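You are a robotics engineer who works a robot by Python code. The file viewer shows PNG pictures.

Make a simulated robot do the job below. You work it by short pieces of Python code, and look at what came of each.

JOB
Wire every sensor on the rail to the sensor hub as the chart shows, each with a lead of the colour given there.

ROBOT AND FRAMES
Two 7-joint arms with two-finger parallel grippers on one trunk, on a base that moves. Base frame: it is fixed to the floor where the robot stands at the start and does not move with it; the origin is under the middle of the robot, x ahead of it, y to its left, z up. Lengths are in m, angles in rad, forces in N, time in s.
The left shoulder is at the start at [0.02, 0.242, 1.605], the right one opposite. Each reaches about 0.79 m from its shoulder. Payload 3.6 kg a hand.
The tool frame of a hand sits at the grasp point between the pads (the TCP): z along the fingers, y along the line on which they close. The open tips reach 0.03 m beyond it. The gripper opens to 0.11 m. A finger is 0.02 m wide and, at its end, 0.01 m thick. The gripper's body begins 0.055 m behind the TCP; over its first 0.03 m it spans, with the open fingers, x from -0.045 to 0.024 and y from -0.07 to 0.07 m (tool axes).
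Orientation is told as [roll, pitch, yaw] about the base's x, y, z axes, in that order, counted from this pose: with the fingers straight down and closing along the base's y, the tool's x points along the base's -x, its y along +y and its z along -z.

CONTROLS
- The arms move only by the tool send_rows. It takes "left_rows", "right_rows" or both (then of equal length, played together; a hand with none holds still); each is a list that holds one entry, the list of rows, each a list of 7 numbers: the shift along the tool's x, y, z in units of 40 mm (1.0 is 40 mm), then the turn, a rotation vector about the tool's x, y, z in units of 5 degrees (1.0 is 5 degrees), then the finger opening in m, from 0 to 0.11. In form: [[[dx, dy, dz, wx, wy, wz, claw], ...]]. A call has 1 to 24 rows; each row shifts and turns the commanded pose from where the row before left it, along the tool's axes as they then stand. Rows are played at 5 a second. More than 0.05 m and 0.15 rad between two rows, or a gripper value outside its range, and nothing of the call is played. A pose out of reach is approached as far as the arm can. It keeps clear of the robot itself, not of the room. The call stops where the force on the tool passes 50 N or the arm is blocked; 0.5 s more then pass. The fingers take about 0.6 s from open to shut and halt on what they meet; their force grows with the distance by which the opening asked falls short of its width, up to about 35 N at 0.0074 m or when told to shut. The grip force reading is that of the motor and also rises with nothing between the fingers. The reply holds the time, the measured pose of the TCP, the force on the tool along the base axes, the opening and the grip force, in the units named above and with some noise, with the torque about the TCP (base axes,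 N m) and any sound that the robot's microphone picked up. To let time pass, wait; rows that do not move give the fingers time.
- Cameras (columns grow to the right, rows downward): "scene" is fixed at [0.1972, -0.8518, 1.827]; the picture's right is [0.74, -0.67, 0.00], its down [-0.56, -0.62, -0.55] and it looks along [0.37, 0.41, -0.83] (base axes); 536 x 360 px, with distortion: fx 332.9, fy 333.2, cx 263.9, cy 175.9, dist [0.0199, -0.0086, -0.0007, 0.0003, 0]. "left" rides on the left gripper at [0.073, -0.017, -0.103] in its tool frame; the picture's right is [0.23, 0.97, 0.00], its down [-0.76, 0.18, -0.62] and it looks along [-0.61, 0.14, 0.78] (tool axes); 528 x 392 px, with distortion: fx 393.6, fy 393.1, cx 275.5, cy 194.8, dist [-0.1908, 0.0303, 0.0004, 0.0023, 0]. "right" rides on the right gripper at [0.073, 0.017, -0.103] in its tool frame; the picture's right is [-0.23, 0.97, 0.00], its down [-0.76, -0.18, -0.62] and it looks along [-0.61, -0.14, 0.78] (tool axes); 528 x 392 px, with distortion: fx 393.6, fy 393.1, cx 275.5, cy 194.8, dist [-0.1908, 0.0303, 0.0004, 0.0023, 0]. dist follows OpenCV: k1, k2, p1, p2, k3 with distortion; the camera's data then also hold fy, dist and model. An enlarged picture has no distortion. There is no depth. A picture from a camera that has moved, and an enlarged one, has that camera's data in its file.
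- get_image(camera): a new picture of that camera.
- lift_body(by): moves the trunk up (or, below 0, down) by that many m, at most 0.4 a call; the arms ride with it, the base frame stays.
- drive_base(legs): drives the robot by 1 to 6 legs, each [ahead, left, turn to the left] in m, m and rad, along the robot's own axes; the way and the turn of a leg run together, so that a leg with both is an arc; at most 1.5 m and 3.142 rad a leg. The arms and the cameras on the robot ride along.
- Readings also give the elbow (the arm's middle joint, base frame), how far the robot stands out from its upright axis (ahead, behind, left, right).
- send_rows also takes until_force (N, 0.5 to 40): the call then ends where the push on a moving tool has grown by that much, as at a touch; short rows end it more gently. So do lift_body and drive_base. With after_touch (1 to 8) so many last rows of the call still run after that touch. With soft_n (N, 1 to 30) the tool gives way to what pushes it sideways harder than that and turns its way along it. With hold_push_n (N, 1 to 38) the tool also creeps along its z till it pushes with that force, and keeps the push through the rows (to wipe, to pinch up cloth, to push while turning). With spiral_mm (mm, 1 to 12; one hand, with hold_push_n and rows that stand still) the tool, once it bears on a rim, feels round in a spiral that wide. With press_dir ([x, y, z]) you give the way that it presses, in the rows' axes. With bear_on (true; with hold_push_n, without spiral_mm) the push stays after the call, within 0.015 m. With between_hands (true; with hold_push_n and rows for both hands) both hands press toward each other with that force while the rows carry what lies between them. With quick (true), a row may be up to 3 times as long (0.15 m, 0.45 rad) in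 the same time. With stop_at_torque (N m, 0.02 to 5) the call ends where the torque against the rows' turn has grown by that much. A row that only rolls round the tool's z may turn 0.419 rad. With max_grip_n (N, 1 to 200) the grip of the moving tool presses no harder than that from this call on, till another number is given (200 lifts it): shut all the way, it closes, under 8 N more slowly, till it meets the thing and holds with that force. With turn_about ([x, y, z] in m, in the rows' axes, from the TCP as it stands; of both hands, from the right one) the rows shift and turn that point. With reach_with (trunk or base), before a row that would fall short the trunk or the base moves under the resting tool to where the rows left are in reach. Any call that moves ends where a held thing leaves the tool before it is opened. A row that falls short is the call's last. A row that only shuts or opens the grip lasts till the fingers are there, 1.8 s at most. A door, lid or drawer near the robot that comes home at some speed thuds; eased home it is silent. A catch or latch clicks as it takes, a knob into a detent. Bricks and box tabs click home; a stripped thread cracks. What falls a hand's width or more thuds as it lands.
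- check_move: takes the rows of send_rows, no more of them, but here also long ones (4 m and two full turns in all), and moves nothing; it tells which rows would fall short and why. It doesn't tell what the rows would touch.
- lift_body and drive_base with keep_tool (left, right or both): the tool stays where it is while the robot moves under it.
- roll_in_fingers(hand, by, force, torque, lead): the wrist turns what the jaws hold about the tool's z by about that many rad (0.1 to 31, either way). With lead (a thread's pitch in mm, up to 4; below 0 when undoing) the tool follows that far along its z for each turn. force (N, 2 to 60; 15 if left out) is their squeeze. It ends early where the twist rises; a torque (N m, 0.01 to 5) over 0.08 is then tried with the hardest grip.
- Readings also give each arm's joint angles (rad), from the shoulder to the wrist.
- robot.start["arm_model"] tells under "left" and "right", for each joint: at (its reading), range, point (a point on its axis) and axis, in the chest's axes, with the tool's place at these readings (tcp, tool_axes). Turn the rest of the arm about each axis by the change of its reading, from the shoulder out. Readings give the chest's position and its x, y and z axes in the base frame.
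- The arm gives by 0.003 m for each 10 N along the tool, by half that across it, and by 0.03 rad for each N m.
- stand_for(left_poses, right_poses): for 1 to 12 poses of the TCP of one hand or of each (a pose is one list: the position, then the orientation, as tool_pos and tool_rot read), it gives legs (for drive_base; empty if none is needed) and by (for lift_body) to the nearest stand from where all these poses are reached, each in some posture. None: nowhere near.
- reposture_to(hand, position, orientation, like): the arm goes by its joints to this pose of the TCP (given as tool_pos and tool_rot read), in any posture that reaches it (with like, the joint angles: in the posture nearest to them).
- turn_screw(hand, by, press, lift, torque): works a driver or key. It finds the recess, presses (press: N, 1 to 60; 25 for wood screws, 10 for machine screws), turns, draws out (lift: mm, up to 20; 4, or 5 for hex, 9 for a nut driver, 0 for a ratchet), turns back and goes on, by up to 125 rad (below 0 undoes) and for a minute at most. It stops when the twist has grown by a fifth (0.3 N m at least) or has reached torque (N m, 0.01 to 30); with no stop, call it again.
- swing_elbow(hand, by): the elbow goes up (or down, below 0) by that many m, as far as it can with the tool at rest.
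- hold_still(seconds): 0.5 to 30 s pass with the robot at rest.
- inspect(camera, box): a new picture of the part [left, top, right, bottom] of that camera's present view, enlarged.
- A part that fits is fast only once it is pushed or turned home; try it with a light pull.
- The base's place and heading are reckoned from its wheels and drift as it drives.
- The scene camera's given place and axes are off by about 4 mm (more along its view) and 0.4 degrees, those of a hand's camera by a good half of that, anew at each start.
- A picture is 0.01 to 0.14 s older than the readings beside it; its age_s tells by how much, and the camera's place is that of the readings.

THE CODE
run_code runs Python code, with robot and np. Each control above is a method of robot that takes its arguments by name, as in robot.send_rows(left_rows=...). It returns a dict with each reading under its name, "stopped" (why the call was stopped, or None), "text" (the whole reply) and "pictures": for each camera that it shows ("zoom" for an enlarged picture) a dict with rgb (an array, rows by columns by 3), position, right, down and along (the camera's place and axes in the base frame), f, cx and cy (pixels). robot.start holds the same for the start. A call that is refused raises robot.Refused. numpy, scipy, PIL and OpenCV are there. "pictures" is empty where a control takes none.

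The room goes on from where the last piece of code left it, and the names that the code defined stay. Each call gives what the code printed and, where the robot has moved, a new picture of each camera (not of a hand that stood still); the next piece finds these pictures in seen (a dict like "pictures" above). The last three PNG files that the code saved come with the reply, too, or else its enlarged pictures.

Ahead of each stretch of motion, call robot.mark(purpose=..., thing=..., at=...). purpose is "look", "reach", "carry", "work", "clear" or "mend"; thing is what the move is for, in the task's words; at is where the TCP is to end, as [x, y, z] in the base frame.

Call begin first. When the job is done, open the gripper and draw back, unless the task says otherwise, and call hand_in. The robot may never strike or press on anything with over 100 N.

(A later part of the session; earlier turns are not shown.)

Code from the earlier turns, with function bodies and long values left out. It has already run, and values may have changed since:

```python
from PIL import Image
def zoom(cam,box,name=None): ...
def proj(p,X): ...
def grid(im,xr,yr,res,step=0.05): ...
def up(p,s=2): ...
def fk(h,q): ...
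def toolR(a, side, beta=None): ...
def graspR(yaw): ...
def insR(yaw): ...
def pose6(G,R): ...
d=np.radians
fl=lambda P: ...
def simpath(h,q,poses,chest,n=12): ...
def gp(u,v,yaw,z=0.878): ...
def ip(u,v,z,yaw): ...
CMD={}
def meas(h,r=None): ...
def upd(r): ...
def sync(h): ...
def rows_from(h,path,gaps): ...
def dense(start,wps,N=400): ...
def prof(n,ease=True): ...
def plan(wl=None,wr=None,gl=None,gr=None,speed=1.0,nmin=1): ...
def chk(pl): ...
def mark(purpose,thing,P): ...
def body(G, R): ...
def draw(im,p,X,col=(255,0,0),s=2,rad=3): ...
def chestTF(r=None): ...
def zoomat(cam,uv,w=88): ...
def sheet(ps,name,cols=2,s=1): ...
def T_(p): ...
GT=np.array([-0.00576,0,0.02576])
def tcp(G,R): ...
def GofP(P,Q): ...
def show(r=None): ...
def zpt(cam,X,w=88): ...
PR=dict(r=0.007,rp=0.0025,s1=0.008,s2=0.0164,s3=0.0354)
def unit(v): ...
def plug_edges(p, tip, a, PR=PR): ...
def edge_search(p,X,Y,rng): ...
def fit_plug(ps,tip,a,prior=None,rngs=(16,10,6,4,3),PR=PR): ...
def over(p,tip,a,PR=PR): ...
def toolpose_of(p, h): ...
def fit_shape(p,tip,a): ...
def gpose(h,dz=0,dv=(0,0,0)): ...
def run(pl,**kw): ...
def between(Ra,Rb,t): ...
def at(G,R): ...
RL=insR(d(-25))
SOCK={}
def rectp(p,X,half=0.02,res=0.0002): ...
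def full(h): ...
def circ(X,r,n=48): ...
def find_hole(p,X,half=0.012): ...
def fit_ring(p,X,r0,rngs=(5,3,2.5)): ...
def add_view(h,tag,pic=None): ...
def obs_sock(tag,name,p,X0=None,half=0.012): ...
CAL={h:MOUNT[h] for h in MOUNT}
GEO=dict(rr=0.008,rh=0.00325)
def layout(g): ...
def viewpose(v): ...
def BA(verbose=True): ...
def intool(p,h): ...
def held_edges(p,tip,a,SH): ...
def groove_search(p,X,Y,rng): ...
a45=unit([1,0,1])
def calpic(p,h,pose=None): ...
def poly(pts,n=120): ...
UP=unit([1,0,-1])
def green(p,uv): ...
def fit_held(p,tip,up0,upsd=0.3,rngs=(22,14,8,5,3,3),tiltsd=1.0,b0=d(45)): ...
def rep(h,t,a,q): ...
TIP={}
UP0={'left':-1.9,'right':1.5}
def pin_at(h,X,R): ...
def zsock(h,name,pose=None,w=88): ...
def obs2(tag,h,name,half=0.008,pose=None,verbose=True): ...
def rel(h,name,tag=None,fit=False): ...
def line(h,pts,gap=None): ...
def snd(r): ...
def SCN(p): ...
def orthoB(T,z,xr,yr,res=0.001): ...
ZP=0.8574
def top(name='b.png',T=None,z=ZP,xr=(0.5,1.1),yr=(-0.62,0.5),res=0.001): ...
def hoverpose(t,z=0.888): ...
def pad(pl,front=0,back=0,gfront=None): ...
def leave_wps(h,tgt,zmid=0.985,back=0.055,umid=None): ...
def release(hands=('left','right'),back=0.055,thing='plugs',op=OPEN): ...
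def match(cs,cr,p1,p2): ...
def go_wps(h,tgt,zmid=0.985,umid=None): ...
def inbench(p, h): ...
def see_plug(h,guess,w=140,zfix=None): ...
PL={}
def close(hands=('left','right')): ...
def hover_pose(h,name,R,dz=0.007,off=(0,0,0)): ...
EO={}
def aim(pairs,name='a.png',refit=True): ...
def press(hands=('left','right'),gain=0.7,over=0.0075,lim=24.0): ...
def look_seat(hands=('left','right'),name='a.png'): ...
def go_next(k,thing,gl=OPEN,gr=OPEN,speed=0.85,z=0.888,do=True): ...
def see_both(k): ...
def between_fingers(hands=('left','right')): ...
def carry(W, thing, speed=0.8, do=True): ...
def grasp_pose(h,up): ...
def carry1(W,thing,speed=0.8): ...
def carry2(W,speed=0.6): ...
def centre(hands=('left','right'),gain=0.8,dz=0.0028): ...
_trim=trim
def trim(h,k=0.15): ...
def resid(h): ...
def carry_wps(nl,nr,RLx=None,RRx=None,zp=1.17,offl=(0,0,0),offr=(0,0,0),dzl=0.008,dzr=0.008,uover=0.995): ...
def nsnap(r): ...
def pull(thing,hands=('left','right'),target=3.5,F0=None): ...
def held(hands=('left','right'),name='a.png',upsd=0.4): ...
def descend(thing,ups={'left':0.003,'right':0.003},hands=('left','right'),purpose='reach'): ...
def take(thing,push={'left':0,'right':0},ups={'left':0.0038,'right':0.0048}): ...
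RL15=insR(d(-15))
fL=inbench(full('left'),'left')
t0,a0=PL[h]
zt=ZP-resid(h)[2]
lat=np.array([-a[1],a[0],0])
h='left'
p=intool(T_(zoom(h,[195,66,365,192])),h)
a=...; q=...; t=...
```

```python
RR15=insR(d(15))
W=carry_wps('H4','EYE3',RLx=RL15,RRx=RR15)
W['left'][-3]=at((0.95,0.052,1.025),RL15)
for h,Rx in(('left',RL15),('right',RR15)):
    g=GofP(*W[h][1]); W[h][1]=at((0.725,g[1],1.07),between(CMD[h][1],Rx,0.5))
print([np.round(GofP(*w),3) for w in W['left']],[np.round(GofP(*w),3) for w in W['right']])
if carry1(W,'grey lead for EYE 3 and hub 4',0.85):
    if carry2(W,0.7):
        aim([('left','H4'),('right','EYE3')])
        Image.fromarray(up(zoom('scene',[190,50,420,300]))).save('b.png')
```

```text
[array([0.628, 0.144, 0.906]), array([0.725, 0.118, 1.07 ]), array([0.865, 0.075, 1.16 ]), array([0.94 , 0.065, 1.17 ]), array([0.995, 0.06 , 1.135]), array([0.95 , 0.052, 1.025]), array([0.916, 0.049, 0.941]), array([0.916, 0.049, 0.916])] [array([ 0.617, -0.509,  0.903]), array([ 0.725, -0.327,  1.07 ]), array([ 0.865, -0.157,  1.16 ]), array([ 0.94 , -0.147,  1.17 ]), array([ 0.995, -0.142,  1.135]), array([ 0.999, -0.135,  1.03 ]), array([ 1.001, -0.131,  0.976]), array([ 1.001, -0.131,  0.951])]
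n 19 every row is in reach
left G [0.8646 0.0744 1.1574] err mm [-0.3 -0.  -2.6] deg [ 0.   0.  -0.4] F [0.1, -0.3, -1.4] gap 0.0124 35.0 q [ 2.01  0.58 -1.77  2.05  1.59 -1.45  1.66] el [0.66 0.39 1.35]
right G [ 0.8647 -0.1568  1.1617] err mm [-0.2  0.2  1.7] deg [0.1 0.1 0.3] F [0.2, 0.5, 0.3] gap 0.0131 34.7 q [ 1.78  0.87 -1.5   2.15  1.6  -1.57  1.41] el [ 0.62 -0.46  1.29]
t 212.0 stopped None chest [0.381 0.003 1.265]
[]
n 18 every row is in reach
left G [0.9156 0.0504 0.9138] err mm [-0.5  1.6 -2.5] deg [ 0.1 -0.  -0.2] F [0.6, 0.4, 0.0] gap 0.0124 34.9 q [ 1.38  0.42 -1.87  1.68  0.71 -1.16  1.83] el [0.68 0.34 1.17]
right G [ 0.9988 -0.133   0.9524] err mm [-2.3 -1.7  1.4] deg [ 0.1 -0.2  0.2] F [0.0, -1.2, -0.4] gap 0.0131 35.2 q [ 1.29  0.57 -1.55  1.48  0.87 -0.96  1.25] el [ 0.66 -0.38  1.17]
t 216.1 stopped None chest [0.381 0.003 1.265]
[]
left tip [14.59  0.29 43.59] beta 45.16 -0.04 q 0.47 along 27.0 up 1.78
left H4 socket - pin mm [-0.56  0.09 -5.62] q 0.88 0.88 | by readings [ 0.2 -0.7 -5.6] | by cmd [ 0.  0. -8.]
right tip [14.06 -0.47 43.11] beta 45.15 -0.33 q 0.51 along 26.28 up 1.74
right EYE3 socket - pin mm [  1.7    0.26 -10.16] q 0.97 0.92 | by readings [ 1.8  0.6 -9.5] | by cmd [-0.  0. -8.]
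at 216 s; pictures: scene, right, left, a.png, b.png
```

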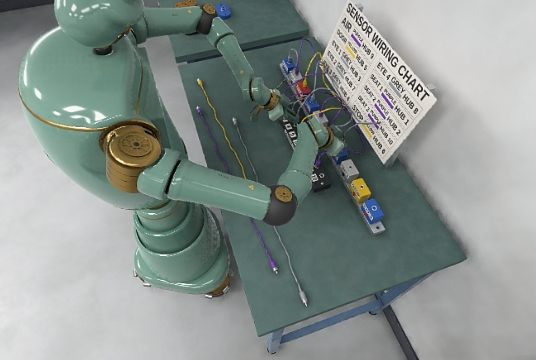

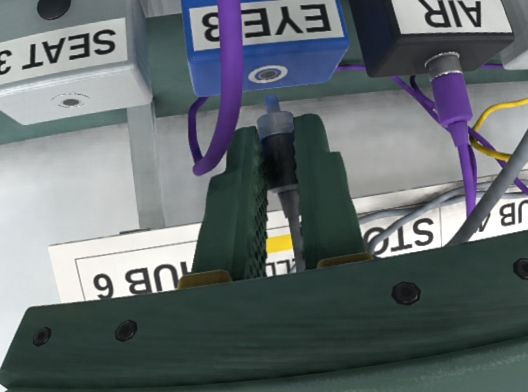

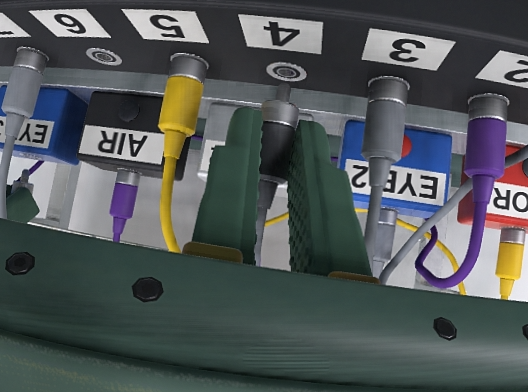

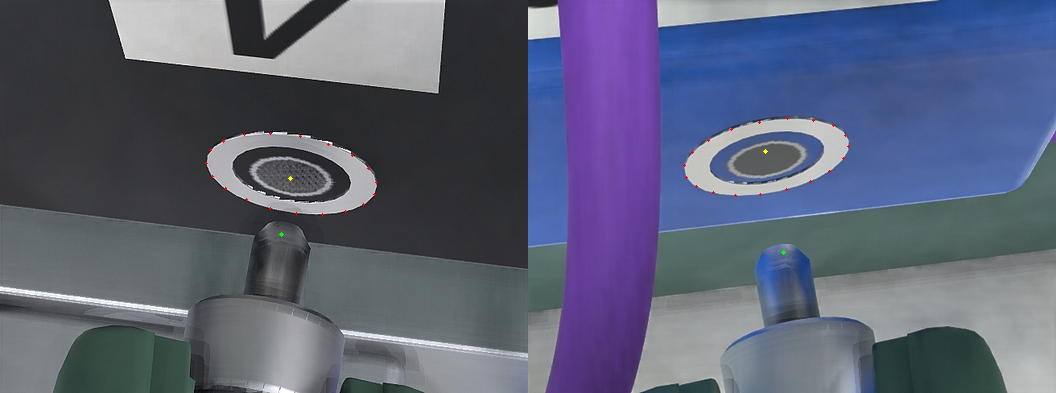

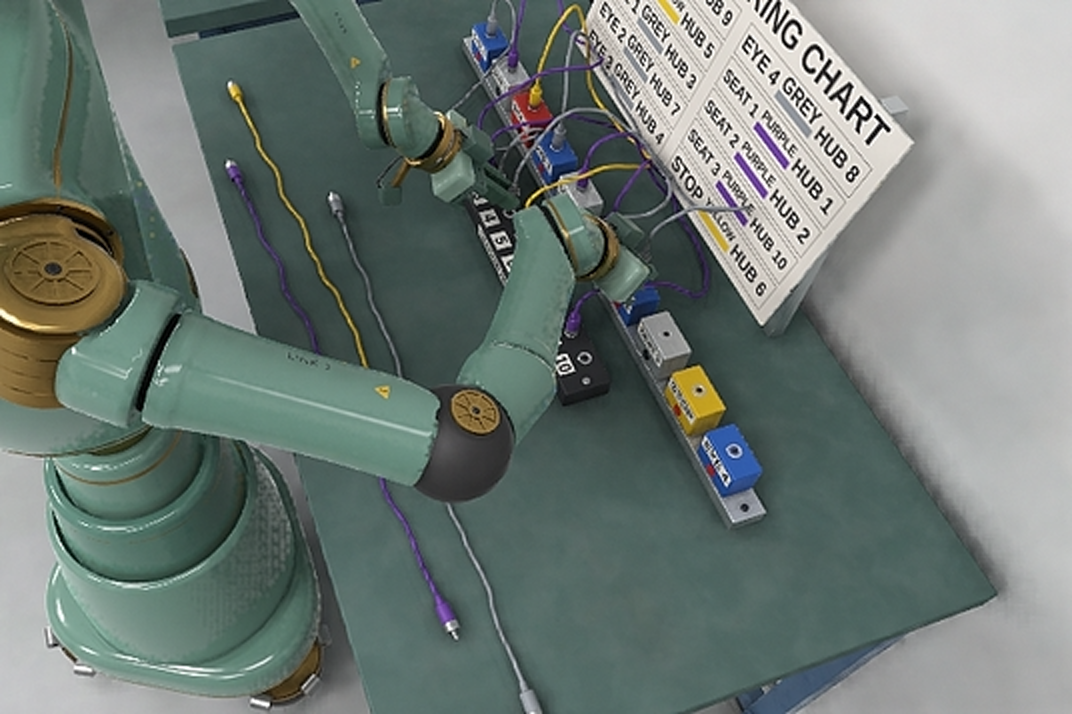

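```python
mark('work','plugs into hub 4 and EYE 3',CMD['left'][0]-[0,0,0.0145])
r=press(gain=0.65,over=0.0072); look_seat(name='b.png'); ok=False
if nsnap(r)==2:
    ok=pull('plugs in hub 4 and EYE 3',target=2.5); look_seat()
```

```text
left G [0.9139 0.05   0.9004] err mm [-2.   1.2  5.5] deg [ 0.1 -0.8 -0.1] F [-0.6, 0.7, 13.3] gap 0.0124 35.1 q [ 1.35  0.4  -1.89  1.65  0.64 -1.13  1.86] el [0.68 0.34 1.16]
right G [ 1.0001 -0.1313  0.9336] err mm [-2.3 -0.2  8.4] deg [ 0.2 -1.   0.1] F [-2.3, -0.2, 12.3] gap 0.0126 35.0 q [ 1.25  0.55 -1.55  1.43  0.81 -0.9   1.24] el [ 0.66 -0.38  1.15]
t 219.0 stopped None chest [0.378 0.004 1.266]
['heard: snap, snap']
left pull [-1.53, 1.64, -4.15] rise mm -1.4
right pull [-0.71, 1.69, -5.74] rise mm 0.5
[] holds True
at 220 s; pictures: scene, right, left, b.png, a.png
```

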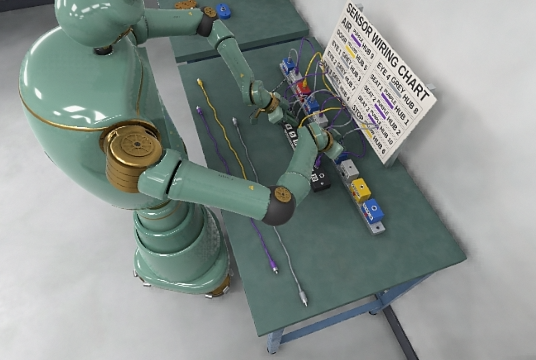

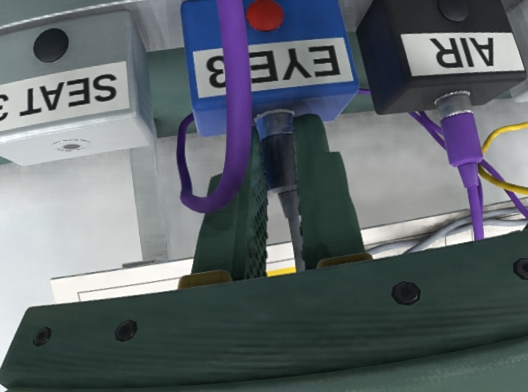

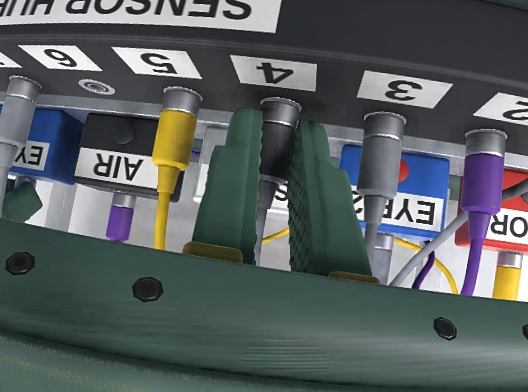

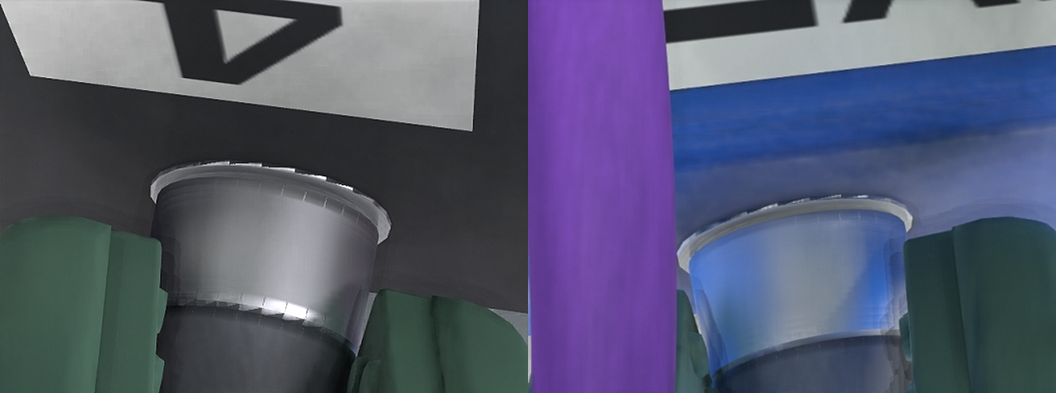

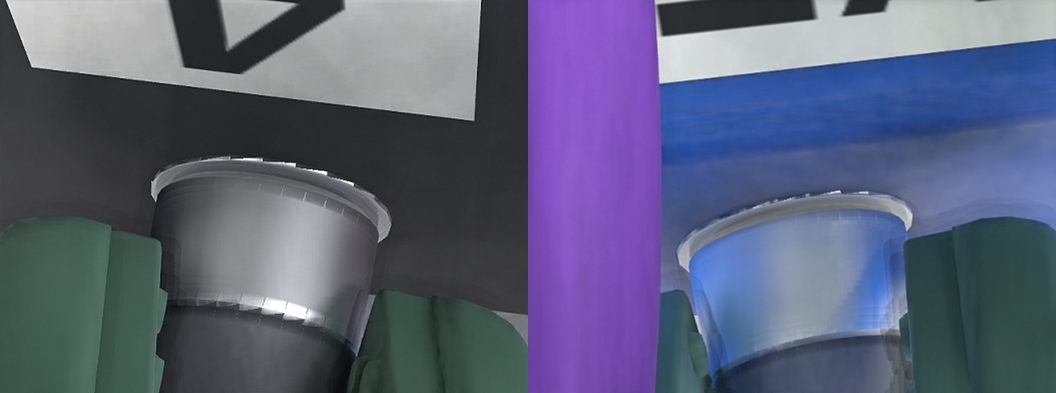

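```python
release(thing='plugs in hub 4 and EYE 3',op=0.0225,back=0.06)
Rel={h:full(h) for h in CMD}; sheet([Rel['left'],Rel['right']],'c.png')
_=top('b.png',xr=(0.52,0.9),yr=(-0.62,0.5))
pl=go_next(9,'last purple lead',gl=0.026,gr=0.026,do=False)
```

```text
left G [0.8739 0.0604 0.9454] err mm [-0.9  0.6 -0.9] deg [ 0.   0.1 -0.2] F [-0.1, -0.9, 0.4] gap 0.0225 0.0 q [ 1.4   0.51 -1.85  1.92  0.76 -1.34  1.92] el [0.68 0.37 1.19]
right G [ 0.9575 -0.1431  0.9768] err mm [-3.7 -1.   0.9] deg [-0.1 -0.1  0.3] F [-0.6, -1.0, 0.1] gap 0.0225 0.0 q [ 1.28  0.69 -1.51  1.73  0.89 -1.1   1.34] el [ 0.64 -0.42  1.17]
t 222.8 stopped None chest [0.382 0.004 1.266]
[]
n 20 every row is in reach
at 223 s; pictures: scene, right, left, c.png, b.png
```

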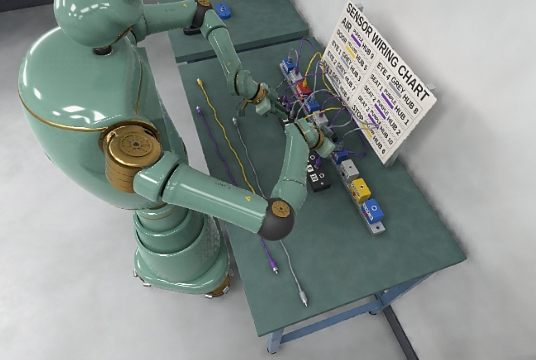

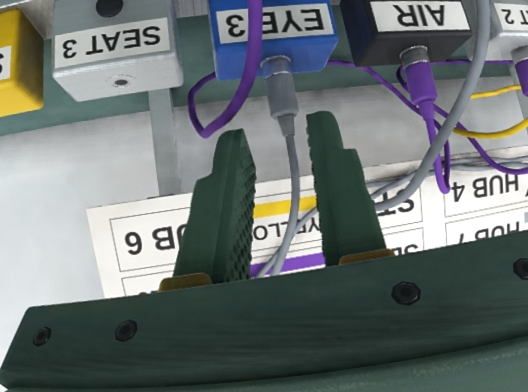

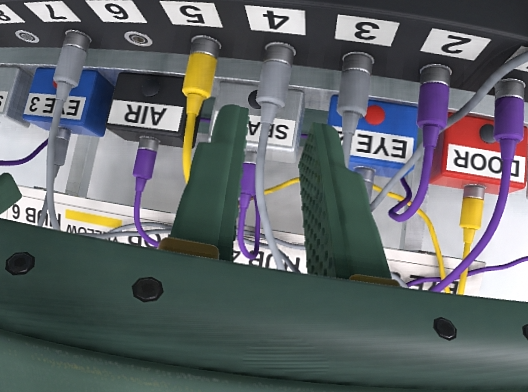

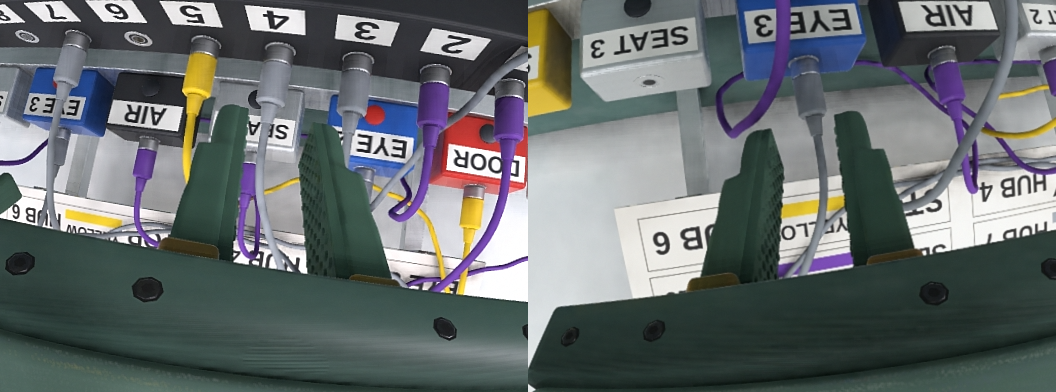

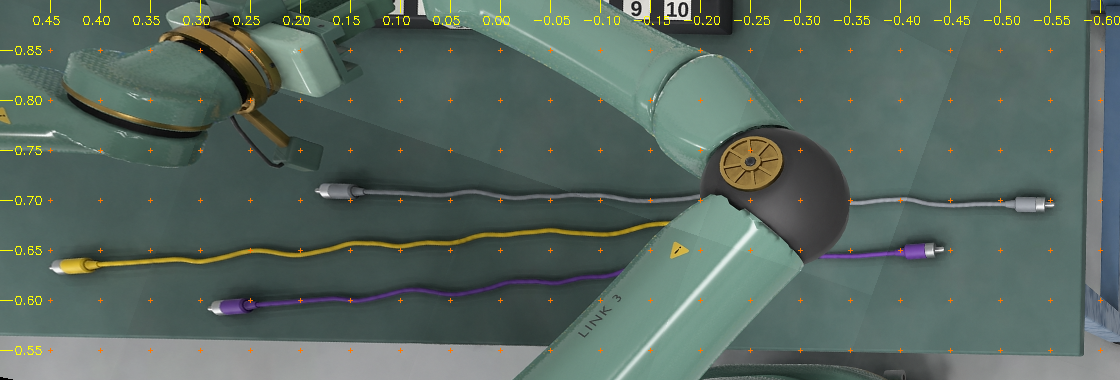

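```python
_trim('right',0.45)
pl=go_next(9,'last purple lead',gl=0.026,gr=0.026)
```

```text
n 20 every row is in reach
left G [0.5936 0.2672 0.8851] err mm [-0.8  1.6 -3. ] deg [ 0.2  0.1 -0.2] F [0.8, -0.6, 0.1] gap 0.0266 0.0 q [ 1.56  0.35 -2.38  2.2   2.02 -2.08  1.18] el [0.7  0.33 1.21]
right G [ 0.647  -0.4178  0.8896] err mm [-2.7 -1.3  1.6] deg [ 0.  -0.1  0.2] F [0.6, -0.5, -0.2] gap 0.0257 0.2 q [ 1.43  1.05 -2.17  2.2   1.56 -2.26  0.58] el [ 0.56 -0.5   1.21]
t 227.2 stopped None chest [0.381 0.003 1.265]
[]
left tip [0.5913 0.2886 0.8603] yaw 95.0 [0.98]
right tip [ 0.6521 -0.4427  0.8559] yaw -85.9 [0.9]
at 227 s; pictures: scene, right, left, a.png
```

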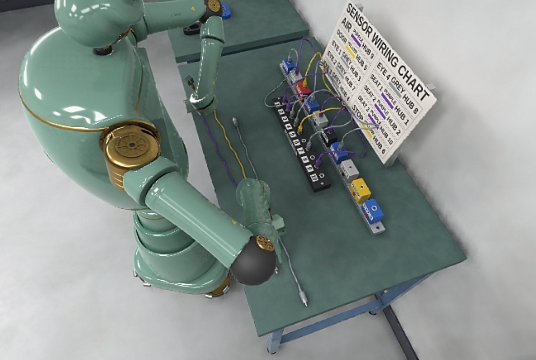

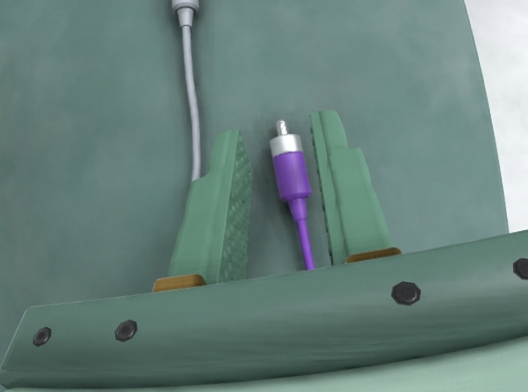

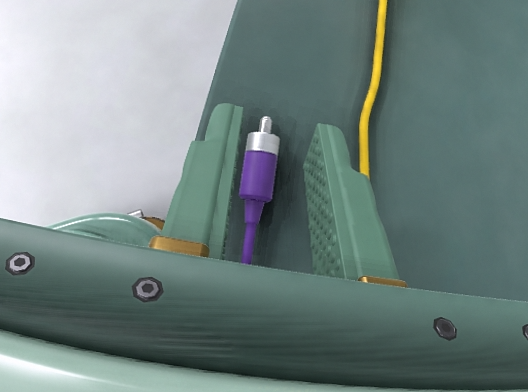

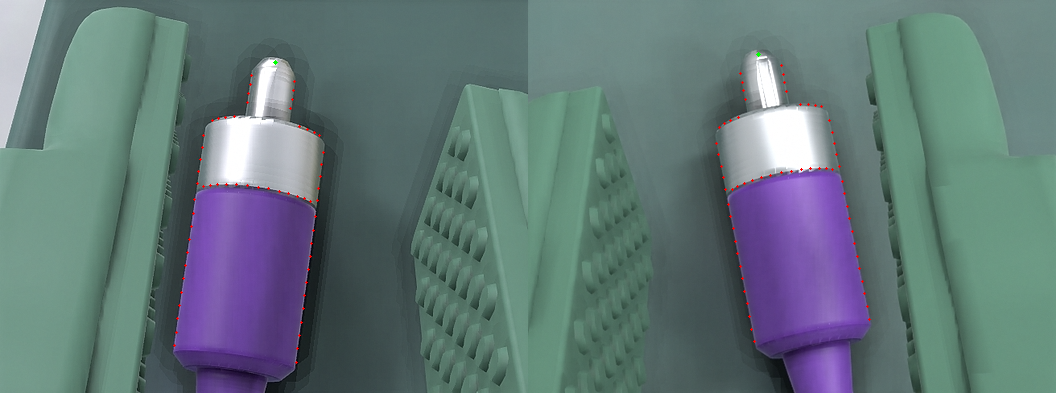

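```python
def take(thing,push={'left':0,'right':0},ups={'left':0.0033,'right':0.0033}):
    W={}
    for h in CMD:
        e=resid(h); PL[h]=(PL[h][0]+e*[0.5,0.6,0.3],PL[h][1]); P,Q=grasp_pose(h,ups[h]); s=np.array([push[h],0,0]) if np.isscalar(push[h]) else np.array(push[h],float)
        W[h]=[(P+[0,0,0.017],Q),(P+s+[0,0,0.008],Q),(P+s,Q)]
    mark('reach',thing,W['left'][-1][0])
    r=run(pad(plan(W['left'],W['right'],nmin=8),back=2),until_force=15.0); show(); Fm={h:r.get(h+'_mean force',r[h+'_wrist_force']) for h in CMD}; print(Fm); between_fingers()
    al={h:(TIP[h]-GT)@a45*1000 for h in CMD}
    ok=all(0.8<UP0[h]<3.5 and Fm[h][2]>1.5 for h in CMD) and 24.5<al['left']<28 and 25<al['right']<29.5
    if ok: UP0['right']=max(UP0['right'],1.6); close(); held(name='b.png',upsd=0.5)
    return ok
print(take('last purple lead'))
```

```text
left G [0.5922 0.2632 0.8568] err mm [-1.1 -0.3  0.4] deg [ 0.2  0.1 -0.1] F [0.3, -0.6, 1.8] gap 0.0265 0.1 q [ 1.43  0.37 -2.33  2.09  1.99 -2.13  1.19] el [0.69 0.34 1.18]
right G [ 0.6499 -0.4146  0.8561] err mm [0.7 1.2 2.9] deg [-0.3  0.  -0.1] F [-1.0, 0.0, 9.7] gap 0.0257 0.1 q [ 1.34  0.99 -2.17  2.1   1.45 -2.17  0.54] el [ 0.57 -0.49  1.19]
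t 229.4 stopped None chest [0.379 0.003 1.267]
{'left': [-0.27, -0.01, 0.75], 'right': [-2.13, -0.16, 9.87]}
left tip [14.63  0.44 43.64] beta 44.93 -0.01 q [0.98] along 27.07 up 1.78
right tip [14.8   1.32 44.75] beta 44.94 -0.13 q [0.92] along 27.97 up 1.11
False
at 229 s; pictures: scene, right, left, a.png
```

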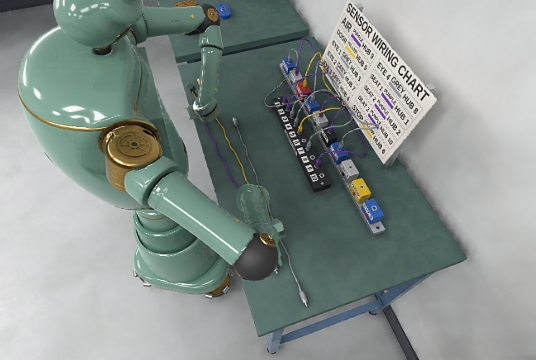

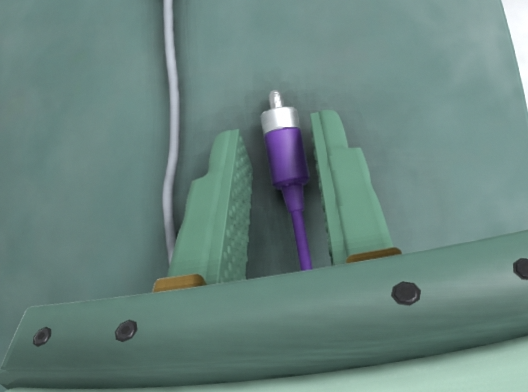

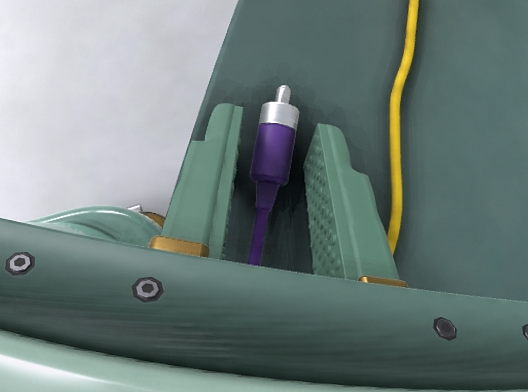

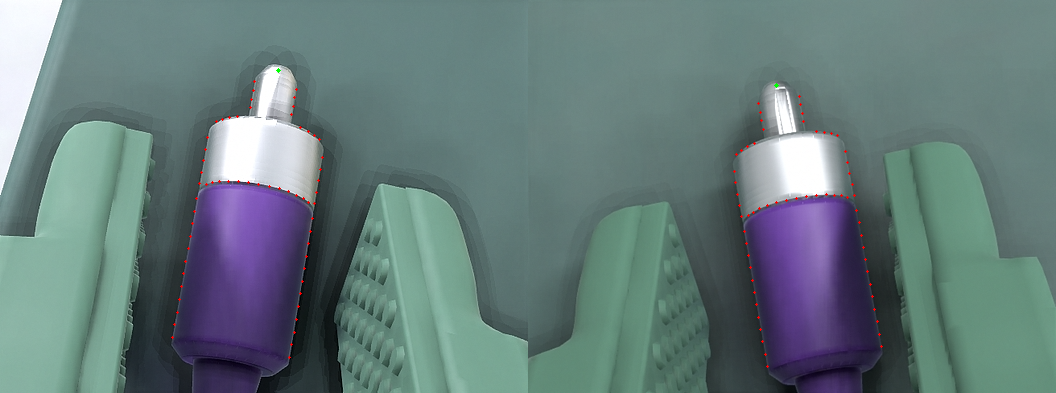

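```python
UP0['right']=1.7
pl=line('left',[[0,0,-0.001]]*3,0.0); pl.update(line('right',[[0,0,0.0008]]*3,0.0)); r=run(pl); show(); held(name='b.png',upsd=0.6)
from scipy.spatial import cKDTree
def boxpts(lo,hi,s=0.006):
    g=np.meshgrid(*[np.linspace(a,b,max(2,int((b-a)/s)+1)) for a,b in zip(lo,hi)]); return np.stack([x.ravel() for x in g],1)
def handpts(h):
    s=1 if h=='left' else -1
    cyl=boxpts((-0.048,-0.048,-0.24),(0.048,0.048,-0.10)); cyl=cyl[np.hypot(cyl[:,0],cyl[:,1])<0.048]
    return np.vstack([boxpts((-0.024,-0.07,-0.10),(0.024,0.07,-0.055)),boxpts((-0.047,-0.025,-0.12),(-0.02,0.025,-0.075)),cyl,boxpts((0.06,-0.04 if s>0 else 0,-0.135),(0.105,0 if s>0 else 0.04,-0.095)),boxpts((-0.012,-0.027,-0.055),(0.012,0.027,0.03))])
HP={h:handpts(h) for h in CMD}
def clear(pl_,pr_): return cKDTree(pl_[0]+HP['left']@pl_[1].T).query(pr_[0]+HP['right']@pr_[1].T)[0].min()
for yl in(-25,-32,-38):
    print(yl,[(yr,round(clear(hover_pose('left','H10',insR(d(yl)),0.008),hover_pose('right','SEAT3',insR(d(yr)),-0.009)),3)) for yr in(25,40,50,60,70)])
```

```text
left G [0.5924 0.2634 0.8568] err mm [-0.8 -0.3  1.3] deg [0.7 0.2 0.1] F [0.0, 1.8, 5.9] gap 0.0124 35.1 q [ 1.43  0.36 -2.33  2.09  2.   -2.13  1.19] el [0.69 0.33 1.18]
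right G [ 0.6499 -0.4142  0.8561] err mm [0.6 1.6 2.2] deg [-0.1 -0.1 -0. ] F [-1.6, -1.8, 5.8] gap 0.0123 34.9 q [ 1.34  0.99 -2.17  2.1   1.45 -2.17  0.54] el [ 0.57 -0.49  1.19]
t 230.4 stopped None chest [0.379 0.003 1.267]
left tip [14.93  0.1  43.25] beta 45.69 0.01 q 0.85 along 27.0 up 2.26
right tip [15.23 -0.06 43.97] beta 45.36 -0.04 q 0.78 along 27.72 up 1.97
-25 [(25, np.float64(0.005)), (40, np.float64(0.027)), (50, np.float64(0.034)), (60, np.float64(0.048)), (70, np.float64(0.053))]
-32 [(25, np.float64(0.014)), (40, np.float64(0.029)), (50, np.float64(0.037)), (60, np.float64(0.05)), (70, np.float64(0.051))]
-38 [(25, np.float64(0.015)), (40, np.float64(0.03)), (50, np.float64(0.04)), (60, np.float64(0.047)), (70, np.float64(0.048))]
at 230 s; pictures: scene, right, left, b.png
```

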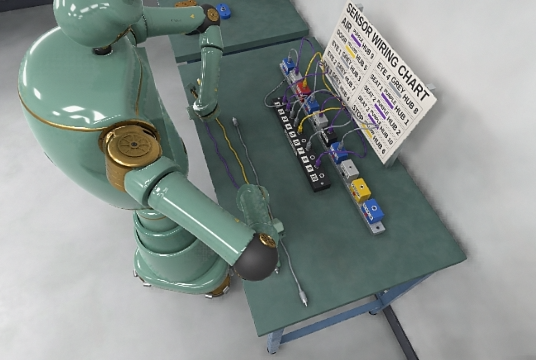

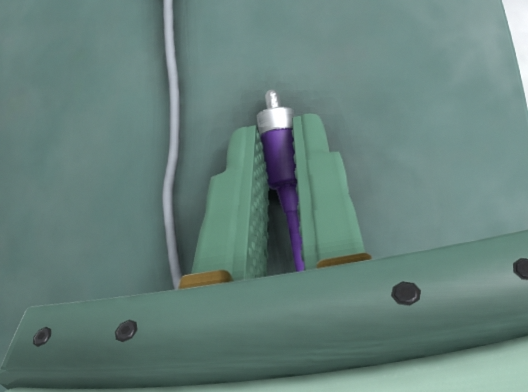

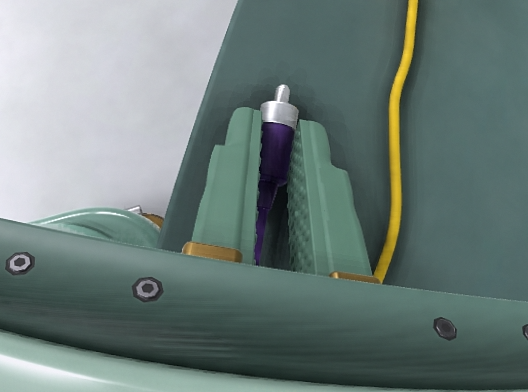

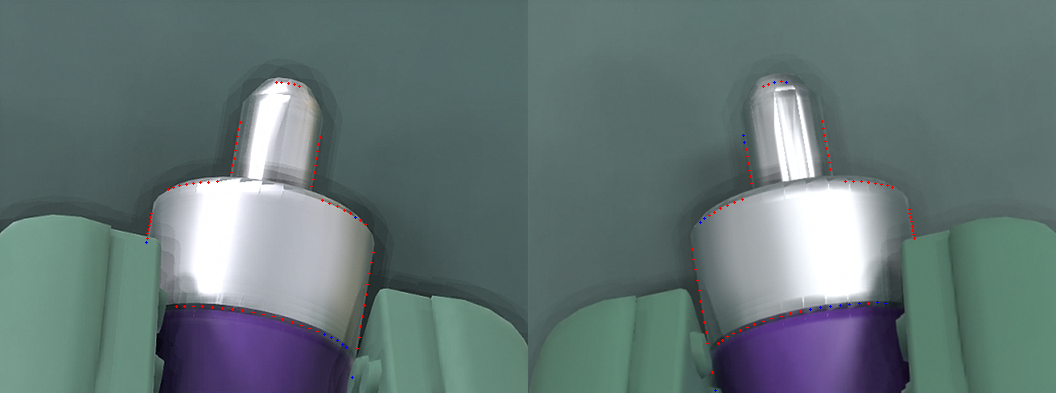

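```python
RR55=insR(d(55))
W=carry_wps('H10','SEAT3',RLx=RL,RRx=RR55)
for h,Rx in(('left',RL),('right',RR55)):
    g=GofP(*W[h][1]); W[h][1]=at((0.725,g[1],1.07),between(CMD[h][1],Rx,0.5))
W['left'][4]=at((0.98,-0.115,1.135),RL); W['left'][5]=at((0.935,-0.17,1.03),RL); W['right'][5]=at((1.0,-0.255,1.03),RR55)
print([np.round(GofP(*w),3) for w in W['left']],[np.round(GofP(*w),3) for w in W['right']])
sv=dict(CMD)
for h in CMD: CMD[h]=W[h][2]
p2=plan(W['left'][3:-1],W['right'][3:-1],speed=0.7); CMD.update(sv)
print([round(clear(a,b),3) for a,b in zip(p2['left'][0],p2['right'][0])])
p1=plan(W['left'][:3],W['right'][:3],speed=0.85); r=chk({h:(p1[h][0]+p2[h][0]+[W[h][-1]],p1[h][1]+p2[h][1]+[0.0]) for h in p1})
```

```text
[array([0.593, 0.255, 0.905]), array([0.725, 0.074, 1.07 ]), array([ 0.865, -0.096,  1.16 ]), array([ 0.94 , -0.106,  1.17 ]), array([ 0.98 , -0.115,  1.135]), array([ 0.935, -0.17 ,  1.03 ]), array([ 0.912, -0.191,  0.941]), array([ 0.912, -0.191,  0.916])] [array([ 0.649, -0.408,  0.904]), array([ 0.725, -0.364,  1.07 ]), array([ 0.865, -0.306,  1.16 ]), array([ 0.94 , -0.296,  1.17 ]), array([ 0.995, -0.291,  1.135]), array([ 1.   , -0.255,  1.03 ]), array([ 0.998, -0.21 ,  0.978]), array([ 0.998, -0.21 ,  0.953])]
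[np.float64(0.151), np.float64(0.147), np.float64(0.142), np.float64(0.136), np.float64(0.128), np.float64(0.112), np.float64(0.093), np.float64(0.078), np.float64(0.069), np.float64(0.062), np.float64(0.054), np.float64(0.05), np.float64(0.048)]
n 31 every row is in reach
at 230 s; pictures: scene
```

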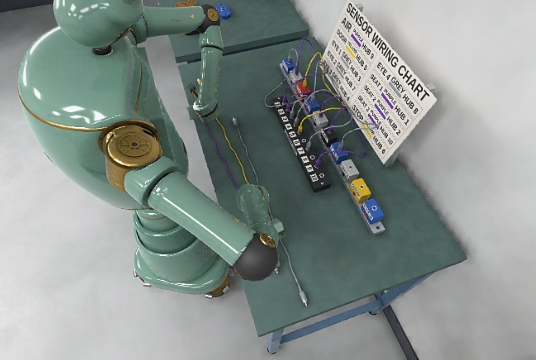

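```python
if carry1(W,'purple lead for SEAT 3 and hub 10',0.85):
    if carry2(W,0.7):
        aim([('left','H10'),('right','SEAT3')])
        Image.fromarray(up(zoom('scene',[270,80,440,260]))).save('b.png')
```

```text
n 17 every row is in reach
left G [ 0.866  -0.0953  1.157 ] err mm [ 1.   0.9 -2.9] deg [0.1 0.2 0. ] F [0.1, 0.8, -0.1] gap 0.0124 34.8 q [ 1.79  0.12 -1.54  1.68  1.57 -1.6   1.58] el [0.71 0.25 1.31]
right G [ 0.867  -0.3036  1.1597] err mm [ 2.   2.7 -0.3] deg [-0.2 -0.1  0. ] F [0.4, -0.4, 0.1] gap 0.0123 34.5 q [ 1.78  1.25 -1.54  1.74  2.31 -1.32 -0.21] el [ 0.52 -0.53  1.28]
t 234.4 stopped None chest [0.38  0.003 1.268]
[]
n 18 every row is in reach
left G [ 0.913  -0.1916  0.9134] err mm [ 1.4 -0.3 -2.6] deg [ 0.4 -0.1 -0.1] F [-0.7, -0.4, -0.3] gap 0.0124 35.5 q [ 1.27 -0.27 -1.76  0.95  0.82 -1.03  1.52] el [0.67 0.13 1.15]
right G [ 0.999  -0.2098  0.954 ] err mm [0.7 0.6 1.1] deg [ 0.1 -0.1  0. ] F [-0.7, 0.3, 0.4] gap 0.0123 35.2 q [ 1.32  0.7  -1.53  1.09  2.26 -0.81 -0.71] el [ 0.64 -0.42  1.18]
t 238.5 stopped None chest [0.381 0.002 1.266]
[]
left tip [14.78  0.24 43.7 ] beta 45.15 -0.05 q 0.51 along 27.21 up 1.84
left H10 socket - pin mm [-2.65 -1.03 -5.45] q 0.88 0.89 | by readings [-2.1 -0.7 -5.7] | by cmd [-0.  0. -8.]
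right tip [14.69 -0.26 43.79] beta 45.01 -0.22 q 0.59 along 27.21 up 1.71
right SEAT3 socket - pin mm [-2.19 -2.01 -8.79] q 0.99 0.76 | by readings [-1.  -1.2 -9.3] | by cmd [-0. -0. -8.]
at 238 s; pictures: scene, right, left, a.png, b.png
```

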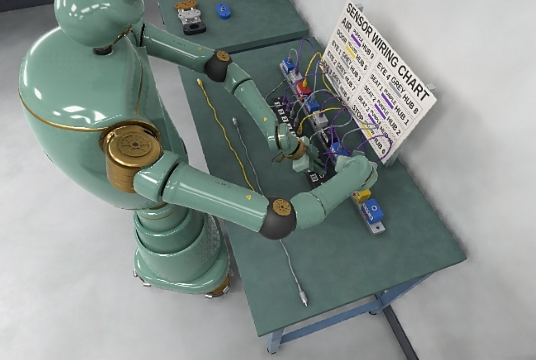

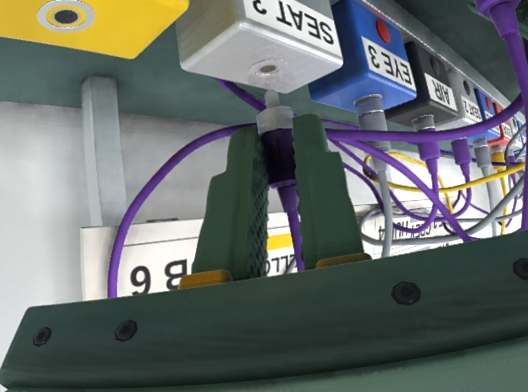

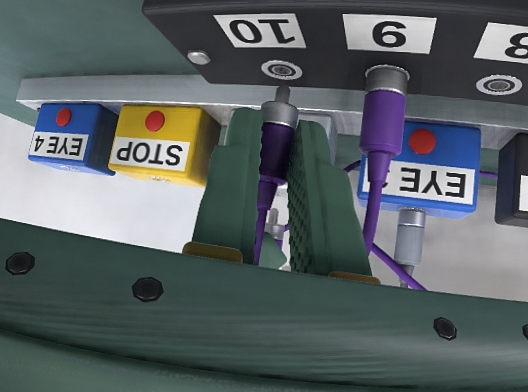

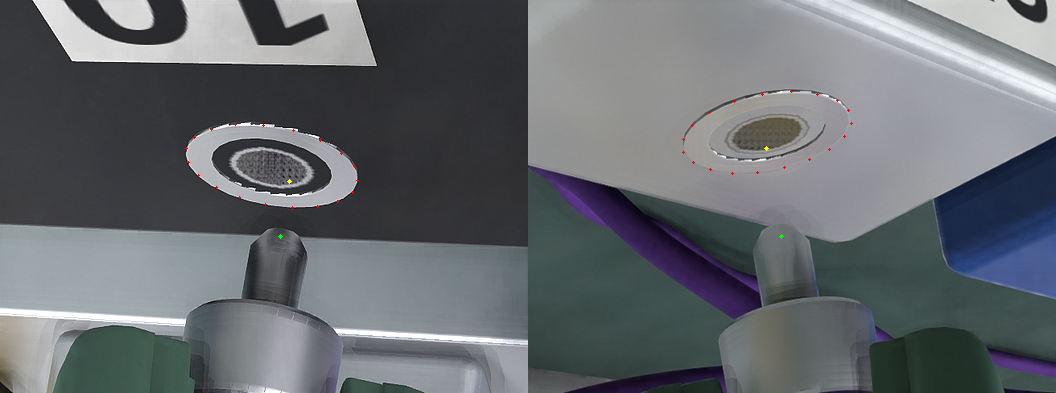

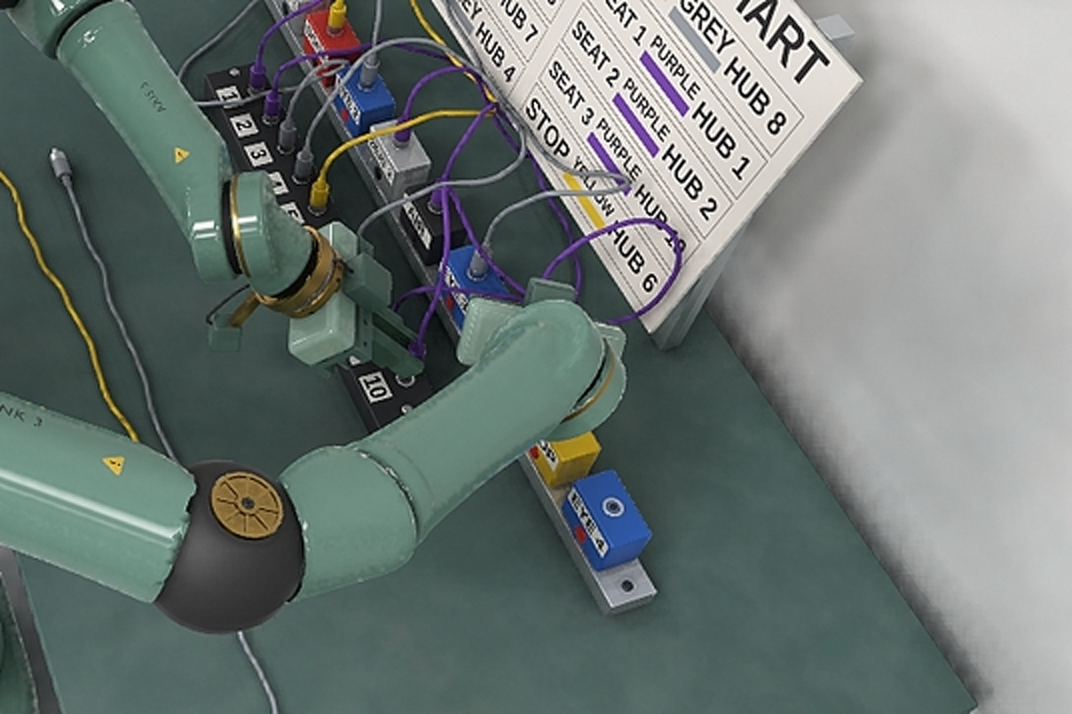

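```python
EO['right']=np.array([-0.0016,-0.0016,-0.009])
mark('work','plugs into hub 10 and SEAT 3',CMD['left'][0]-[0,0,0.0145])
centre(gain=0.65,dz=0.003); aim([('left','H10'),('right','SEAT3')],refit=False)
```

```text
left G [ 0.9103 -0.1914  0.9117] err mm [ 0.5  0.5 -1.9] deg [ 0.4 -0.1 -0.1] F [-0.8, 0.1, -0.6] gap 0.0124 35.1 q [ 1.26 -0.27 -1.77  0.95  0.81 -1.03  1.52] el [0.67 0.13 1.15]
right G [ 0.9978 -0.2104  0.9482] err mm [0.6 1.  1.3] deg [ 0.1 -0.1  0. ] F [-0.7, -1.1, -0.6] gap 0.0123 35.1 q [ 1.31  0.7  -1.52  1.08  2.26 -0.81 -0.73] el [ 0.64 -0.42  1.18]
t 239.9 stopped None chest [0.381 0.002 1.266]
left H10 socket - pin mm [ 0.26  0.2  -3.16] q 0.81 0.8 | by readings [ 1.  -0.4 -3.2] | by cmd [ 1.7  0.7 -5.6]
right SEAT3 socket - pin mm [-1.36 -1.21 -2.69] q 0.96 0.67 | by readings [ 0.4  0.3 -3.6] | by cmd [ 1.  1. -2.]
at 240 s; pictures: scene, right, left, a.png
```

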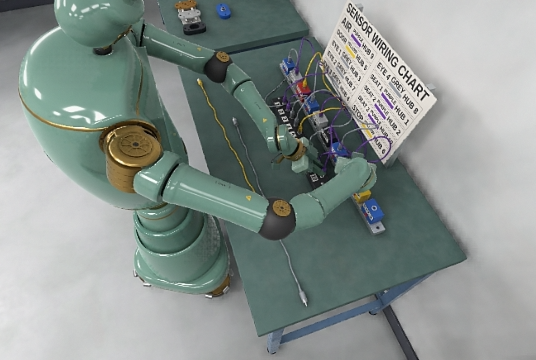

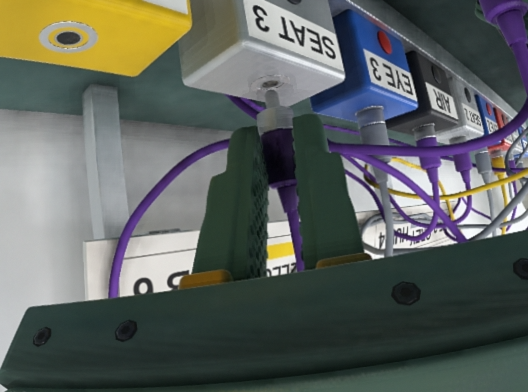

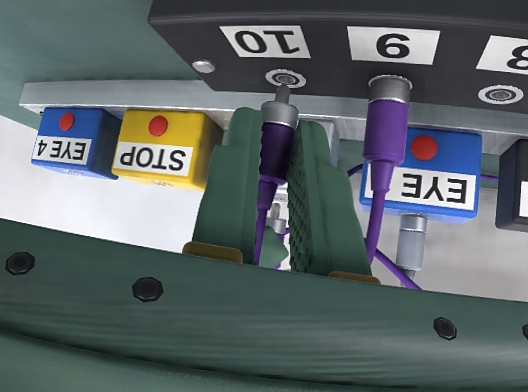

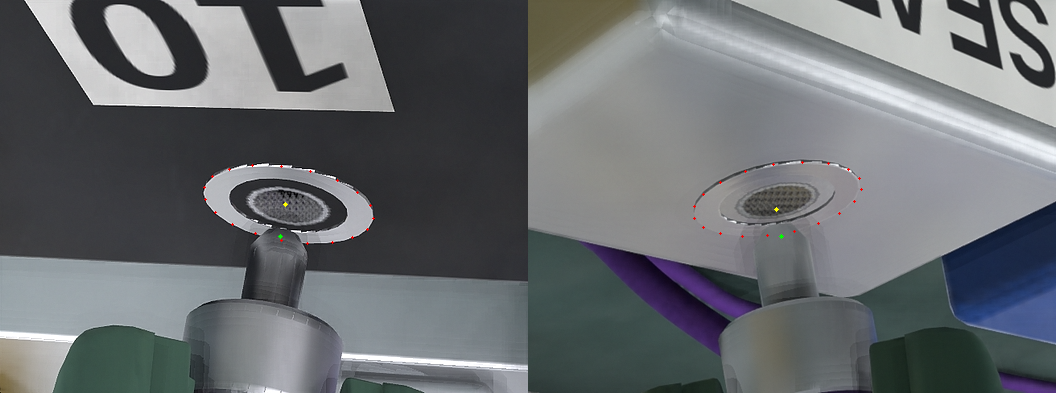

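```python
h='right'; Rm,tm=CAL[h]; o1,_=obs2(None,h,'STOP',half=0.006); o2,_=obs2(None,h,'SEAT3',half=0.006)
Q=between(meas(h)[1],CMD[h][1],0.5)
S1=Q@(tm+Rm@o1['w']*GEO['rr']/o1['ang']); e1=S1+(SOCK['SEAT3']-SOCK['STOP'])-Q@TIP[h]
w1,w2=Q@Rm@o1['w'],Q@Rm@o2['w']; k=np.linalg.lstsq(np.stack([-w1,w2],1),SOCK['SEAT3']-SOCK['STOP'],rcond=None)[0]
e2=Q@tm+w2*k[1]-Q@TIP[h]; print(e1*1000,e2*1000)
```

```text
None STOP [0.2 0.  0. ] r 8.04 match 0.76 q 0.79
None SEAT3 [0.2 0.5 0. ] r 3.31 match 0.67 q 0.96
[ 0.1046  0.299  -3.4925] [-0.0739  0.262  -3.5171]
at 240 s; pictures: 748_zoom.png, 750_zoom.png
```

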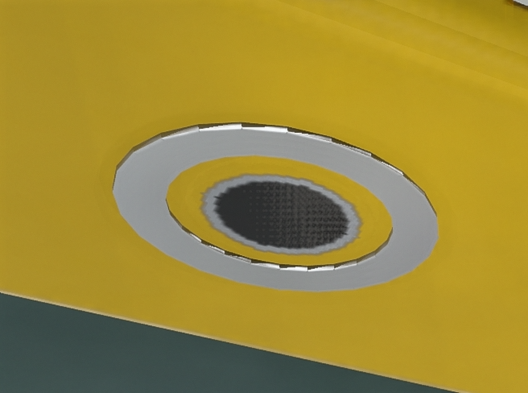

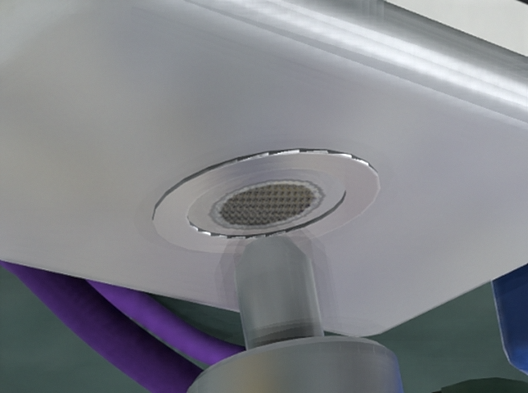

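```python
EO['right']=(e1+e2)/2
r=press(gain=0.7,over=0.0072); look_seat(name='b.png'); ok=False
if nsnap(r)==2:
    ok=pull('plugs in hub 10 and SEAT 3',target=2.5); look_seat()
```

```text
left G [ 0.9088 -0.1913  0.8995] err mm [-1.4  0.4  4.9] deg [ 0.4 -0.8 -0. ] F [0.8, 6.1, 17.2] gap 0.0124 35.6 q [ 1.23 -0.29 -1.78  0.9   0.76 -1.    1.52] el [0.66 0.13 1.14]
right G [ 0.9974 -0.2101  0.935 ] err mm [0.  1.1 7.5] deg [ 0.5 -0.4 -0.1] F [0.6, -1.9, 8.3] gap 0.0123 35.6 q [ 1.27  0.68 -1.49  1.03  2.27 -0.8  -0.78] el [ 0.64 -0.41  1.17]
t 242.3 stopped None chest [0.378 0.005 1.266]
['heard: snap, snap']
left pull [-0.58, 2.95, -9.18] rise mm 1.6
right pull [-1.93, 1.95, 1.33] rise mm 0.2
left pull [-1.49, 4.14, -7.99] rise mm 1.6
right pull [-0.87, 2.44, -3.4] rise mm 1.3
[] holds True
at 245 s; pictures: scene, right, left, b.png, a.png
```

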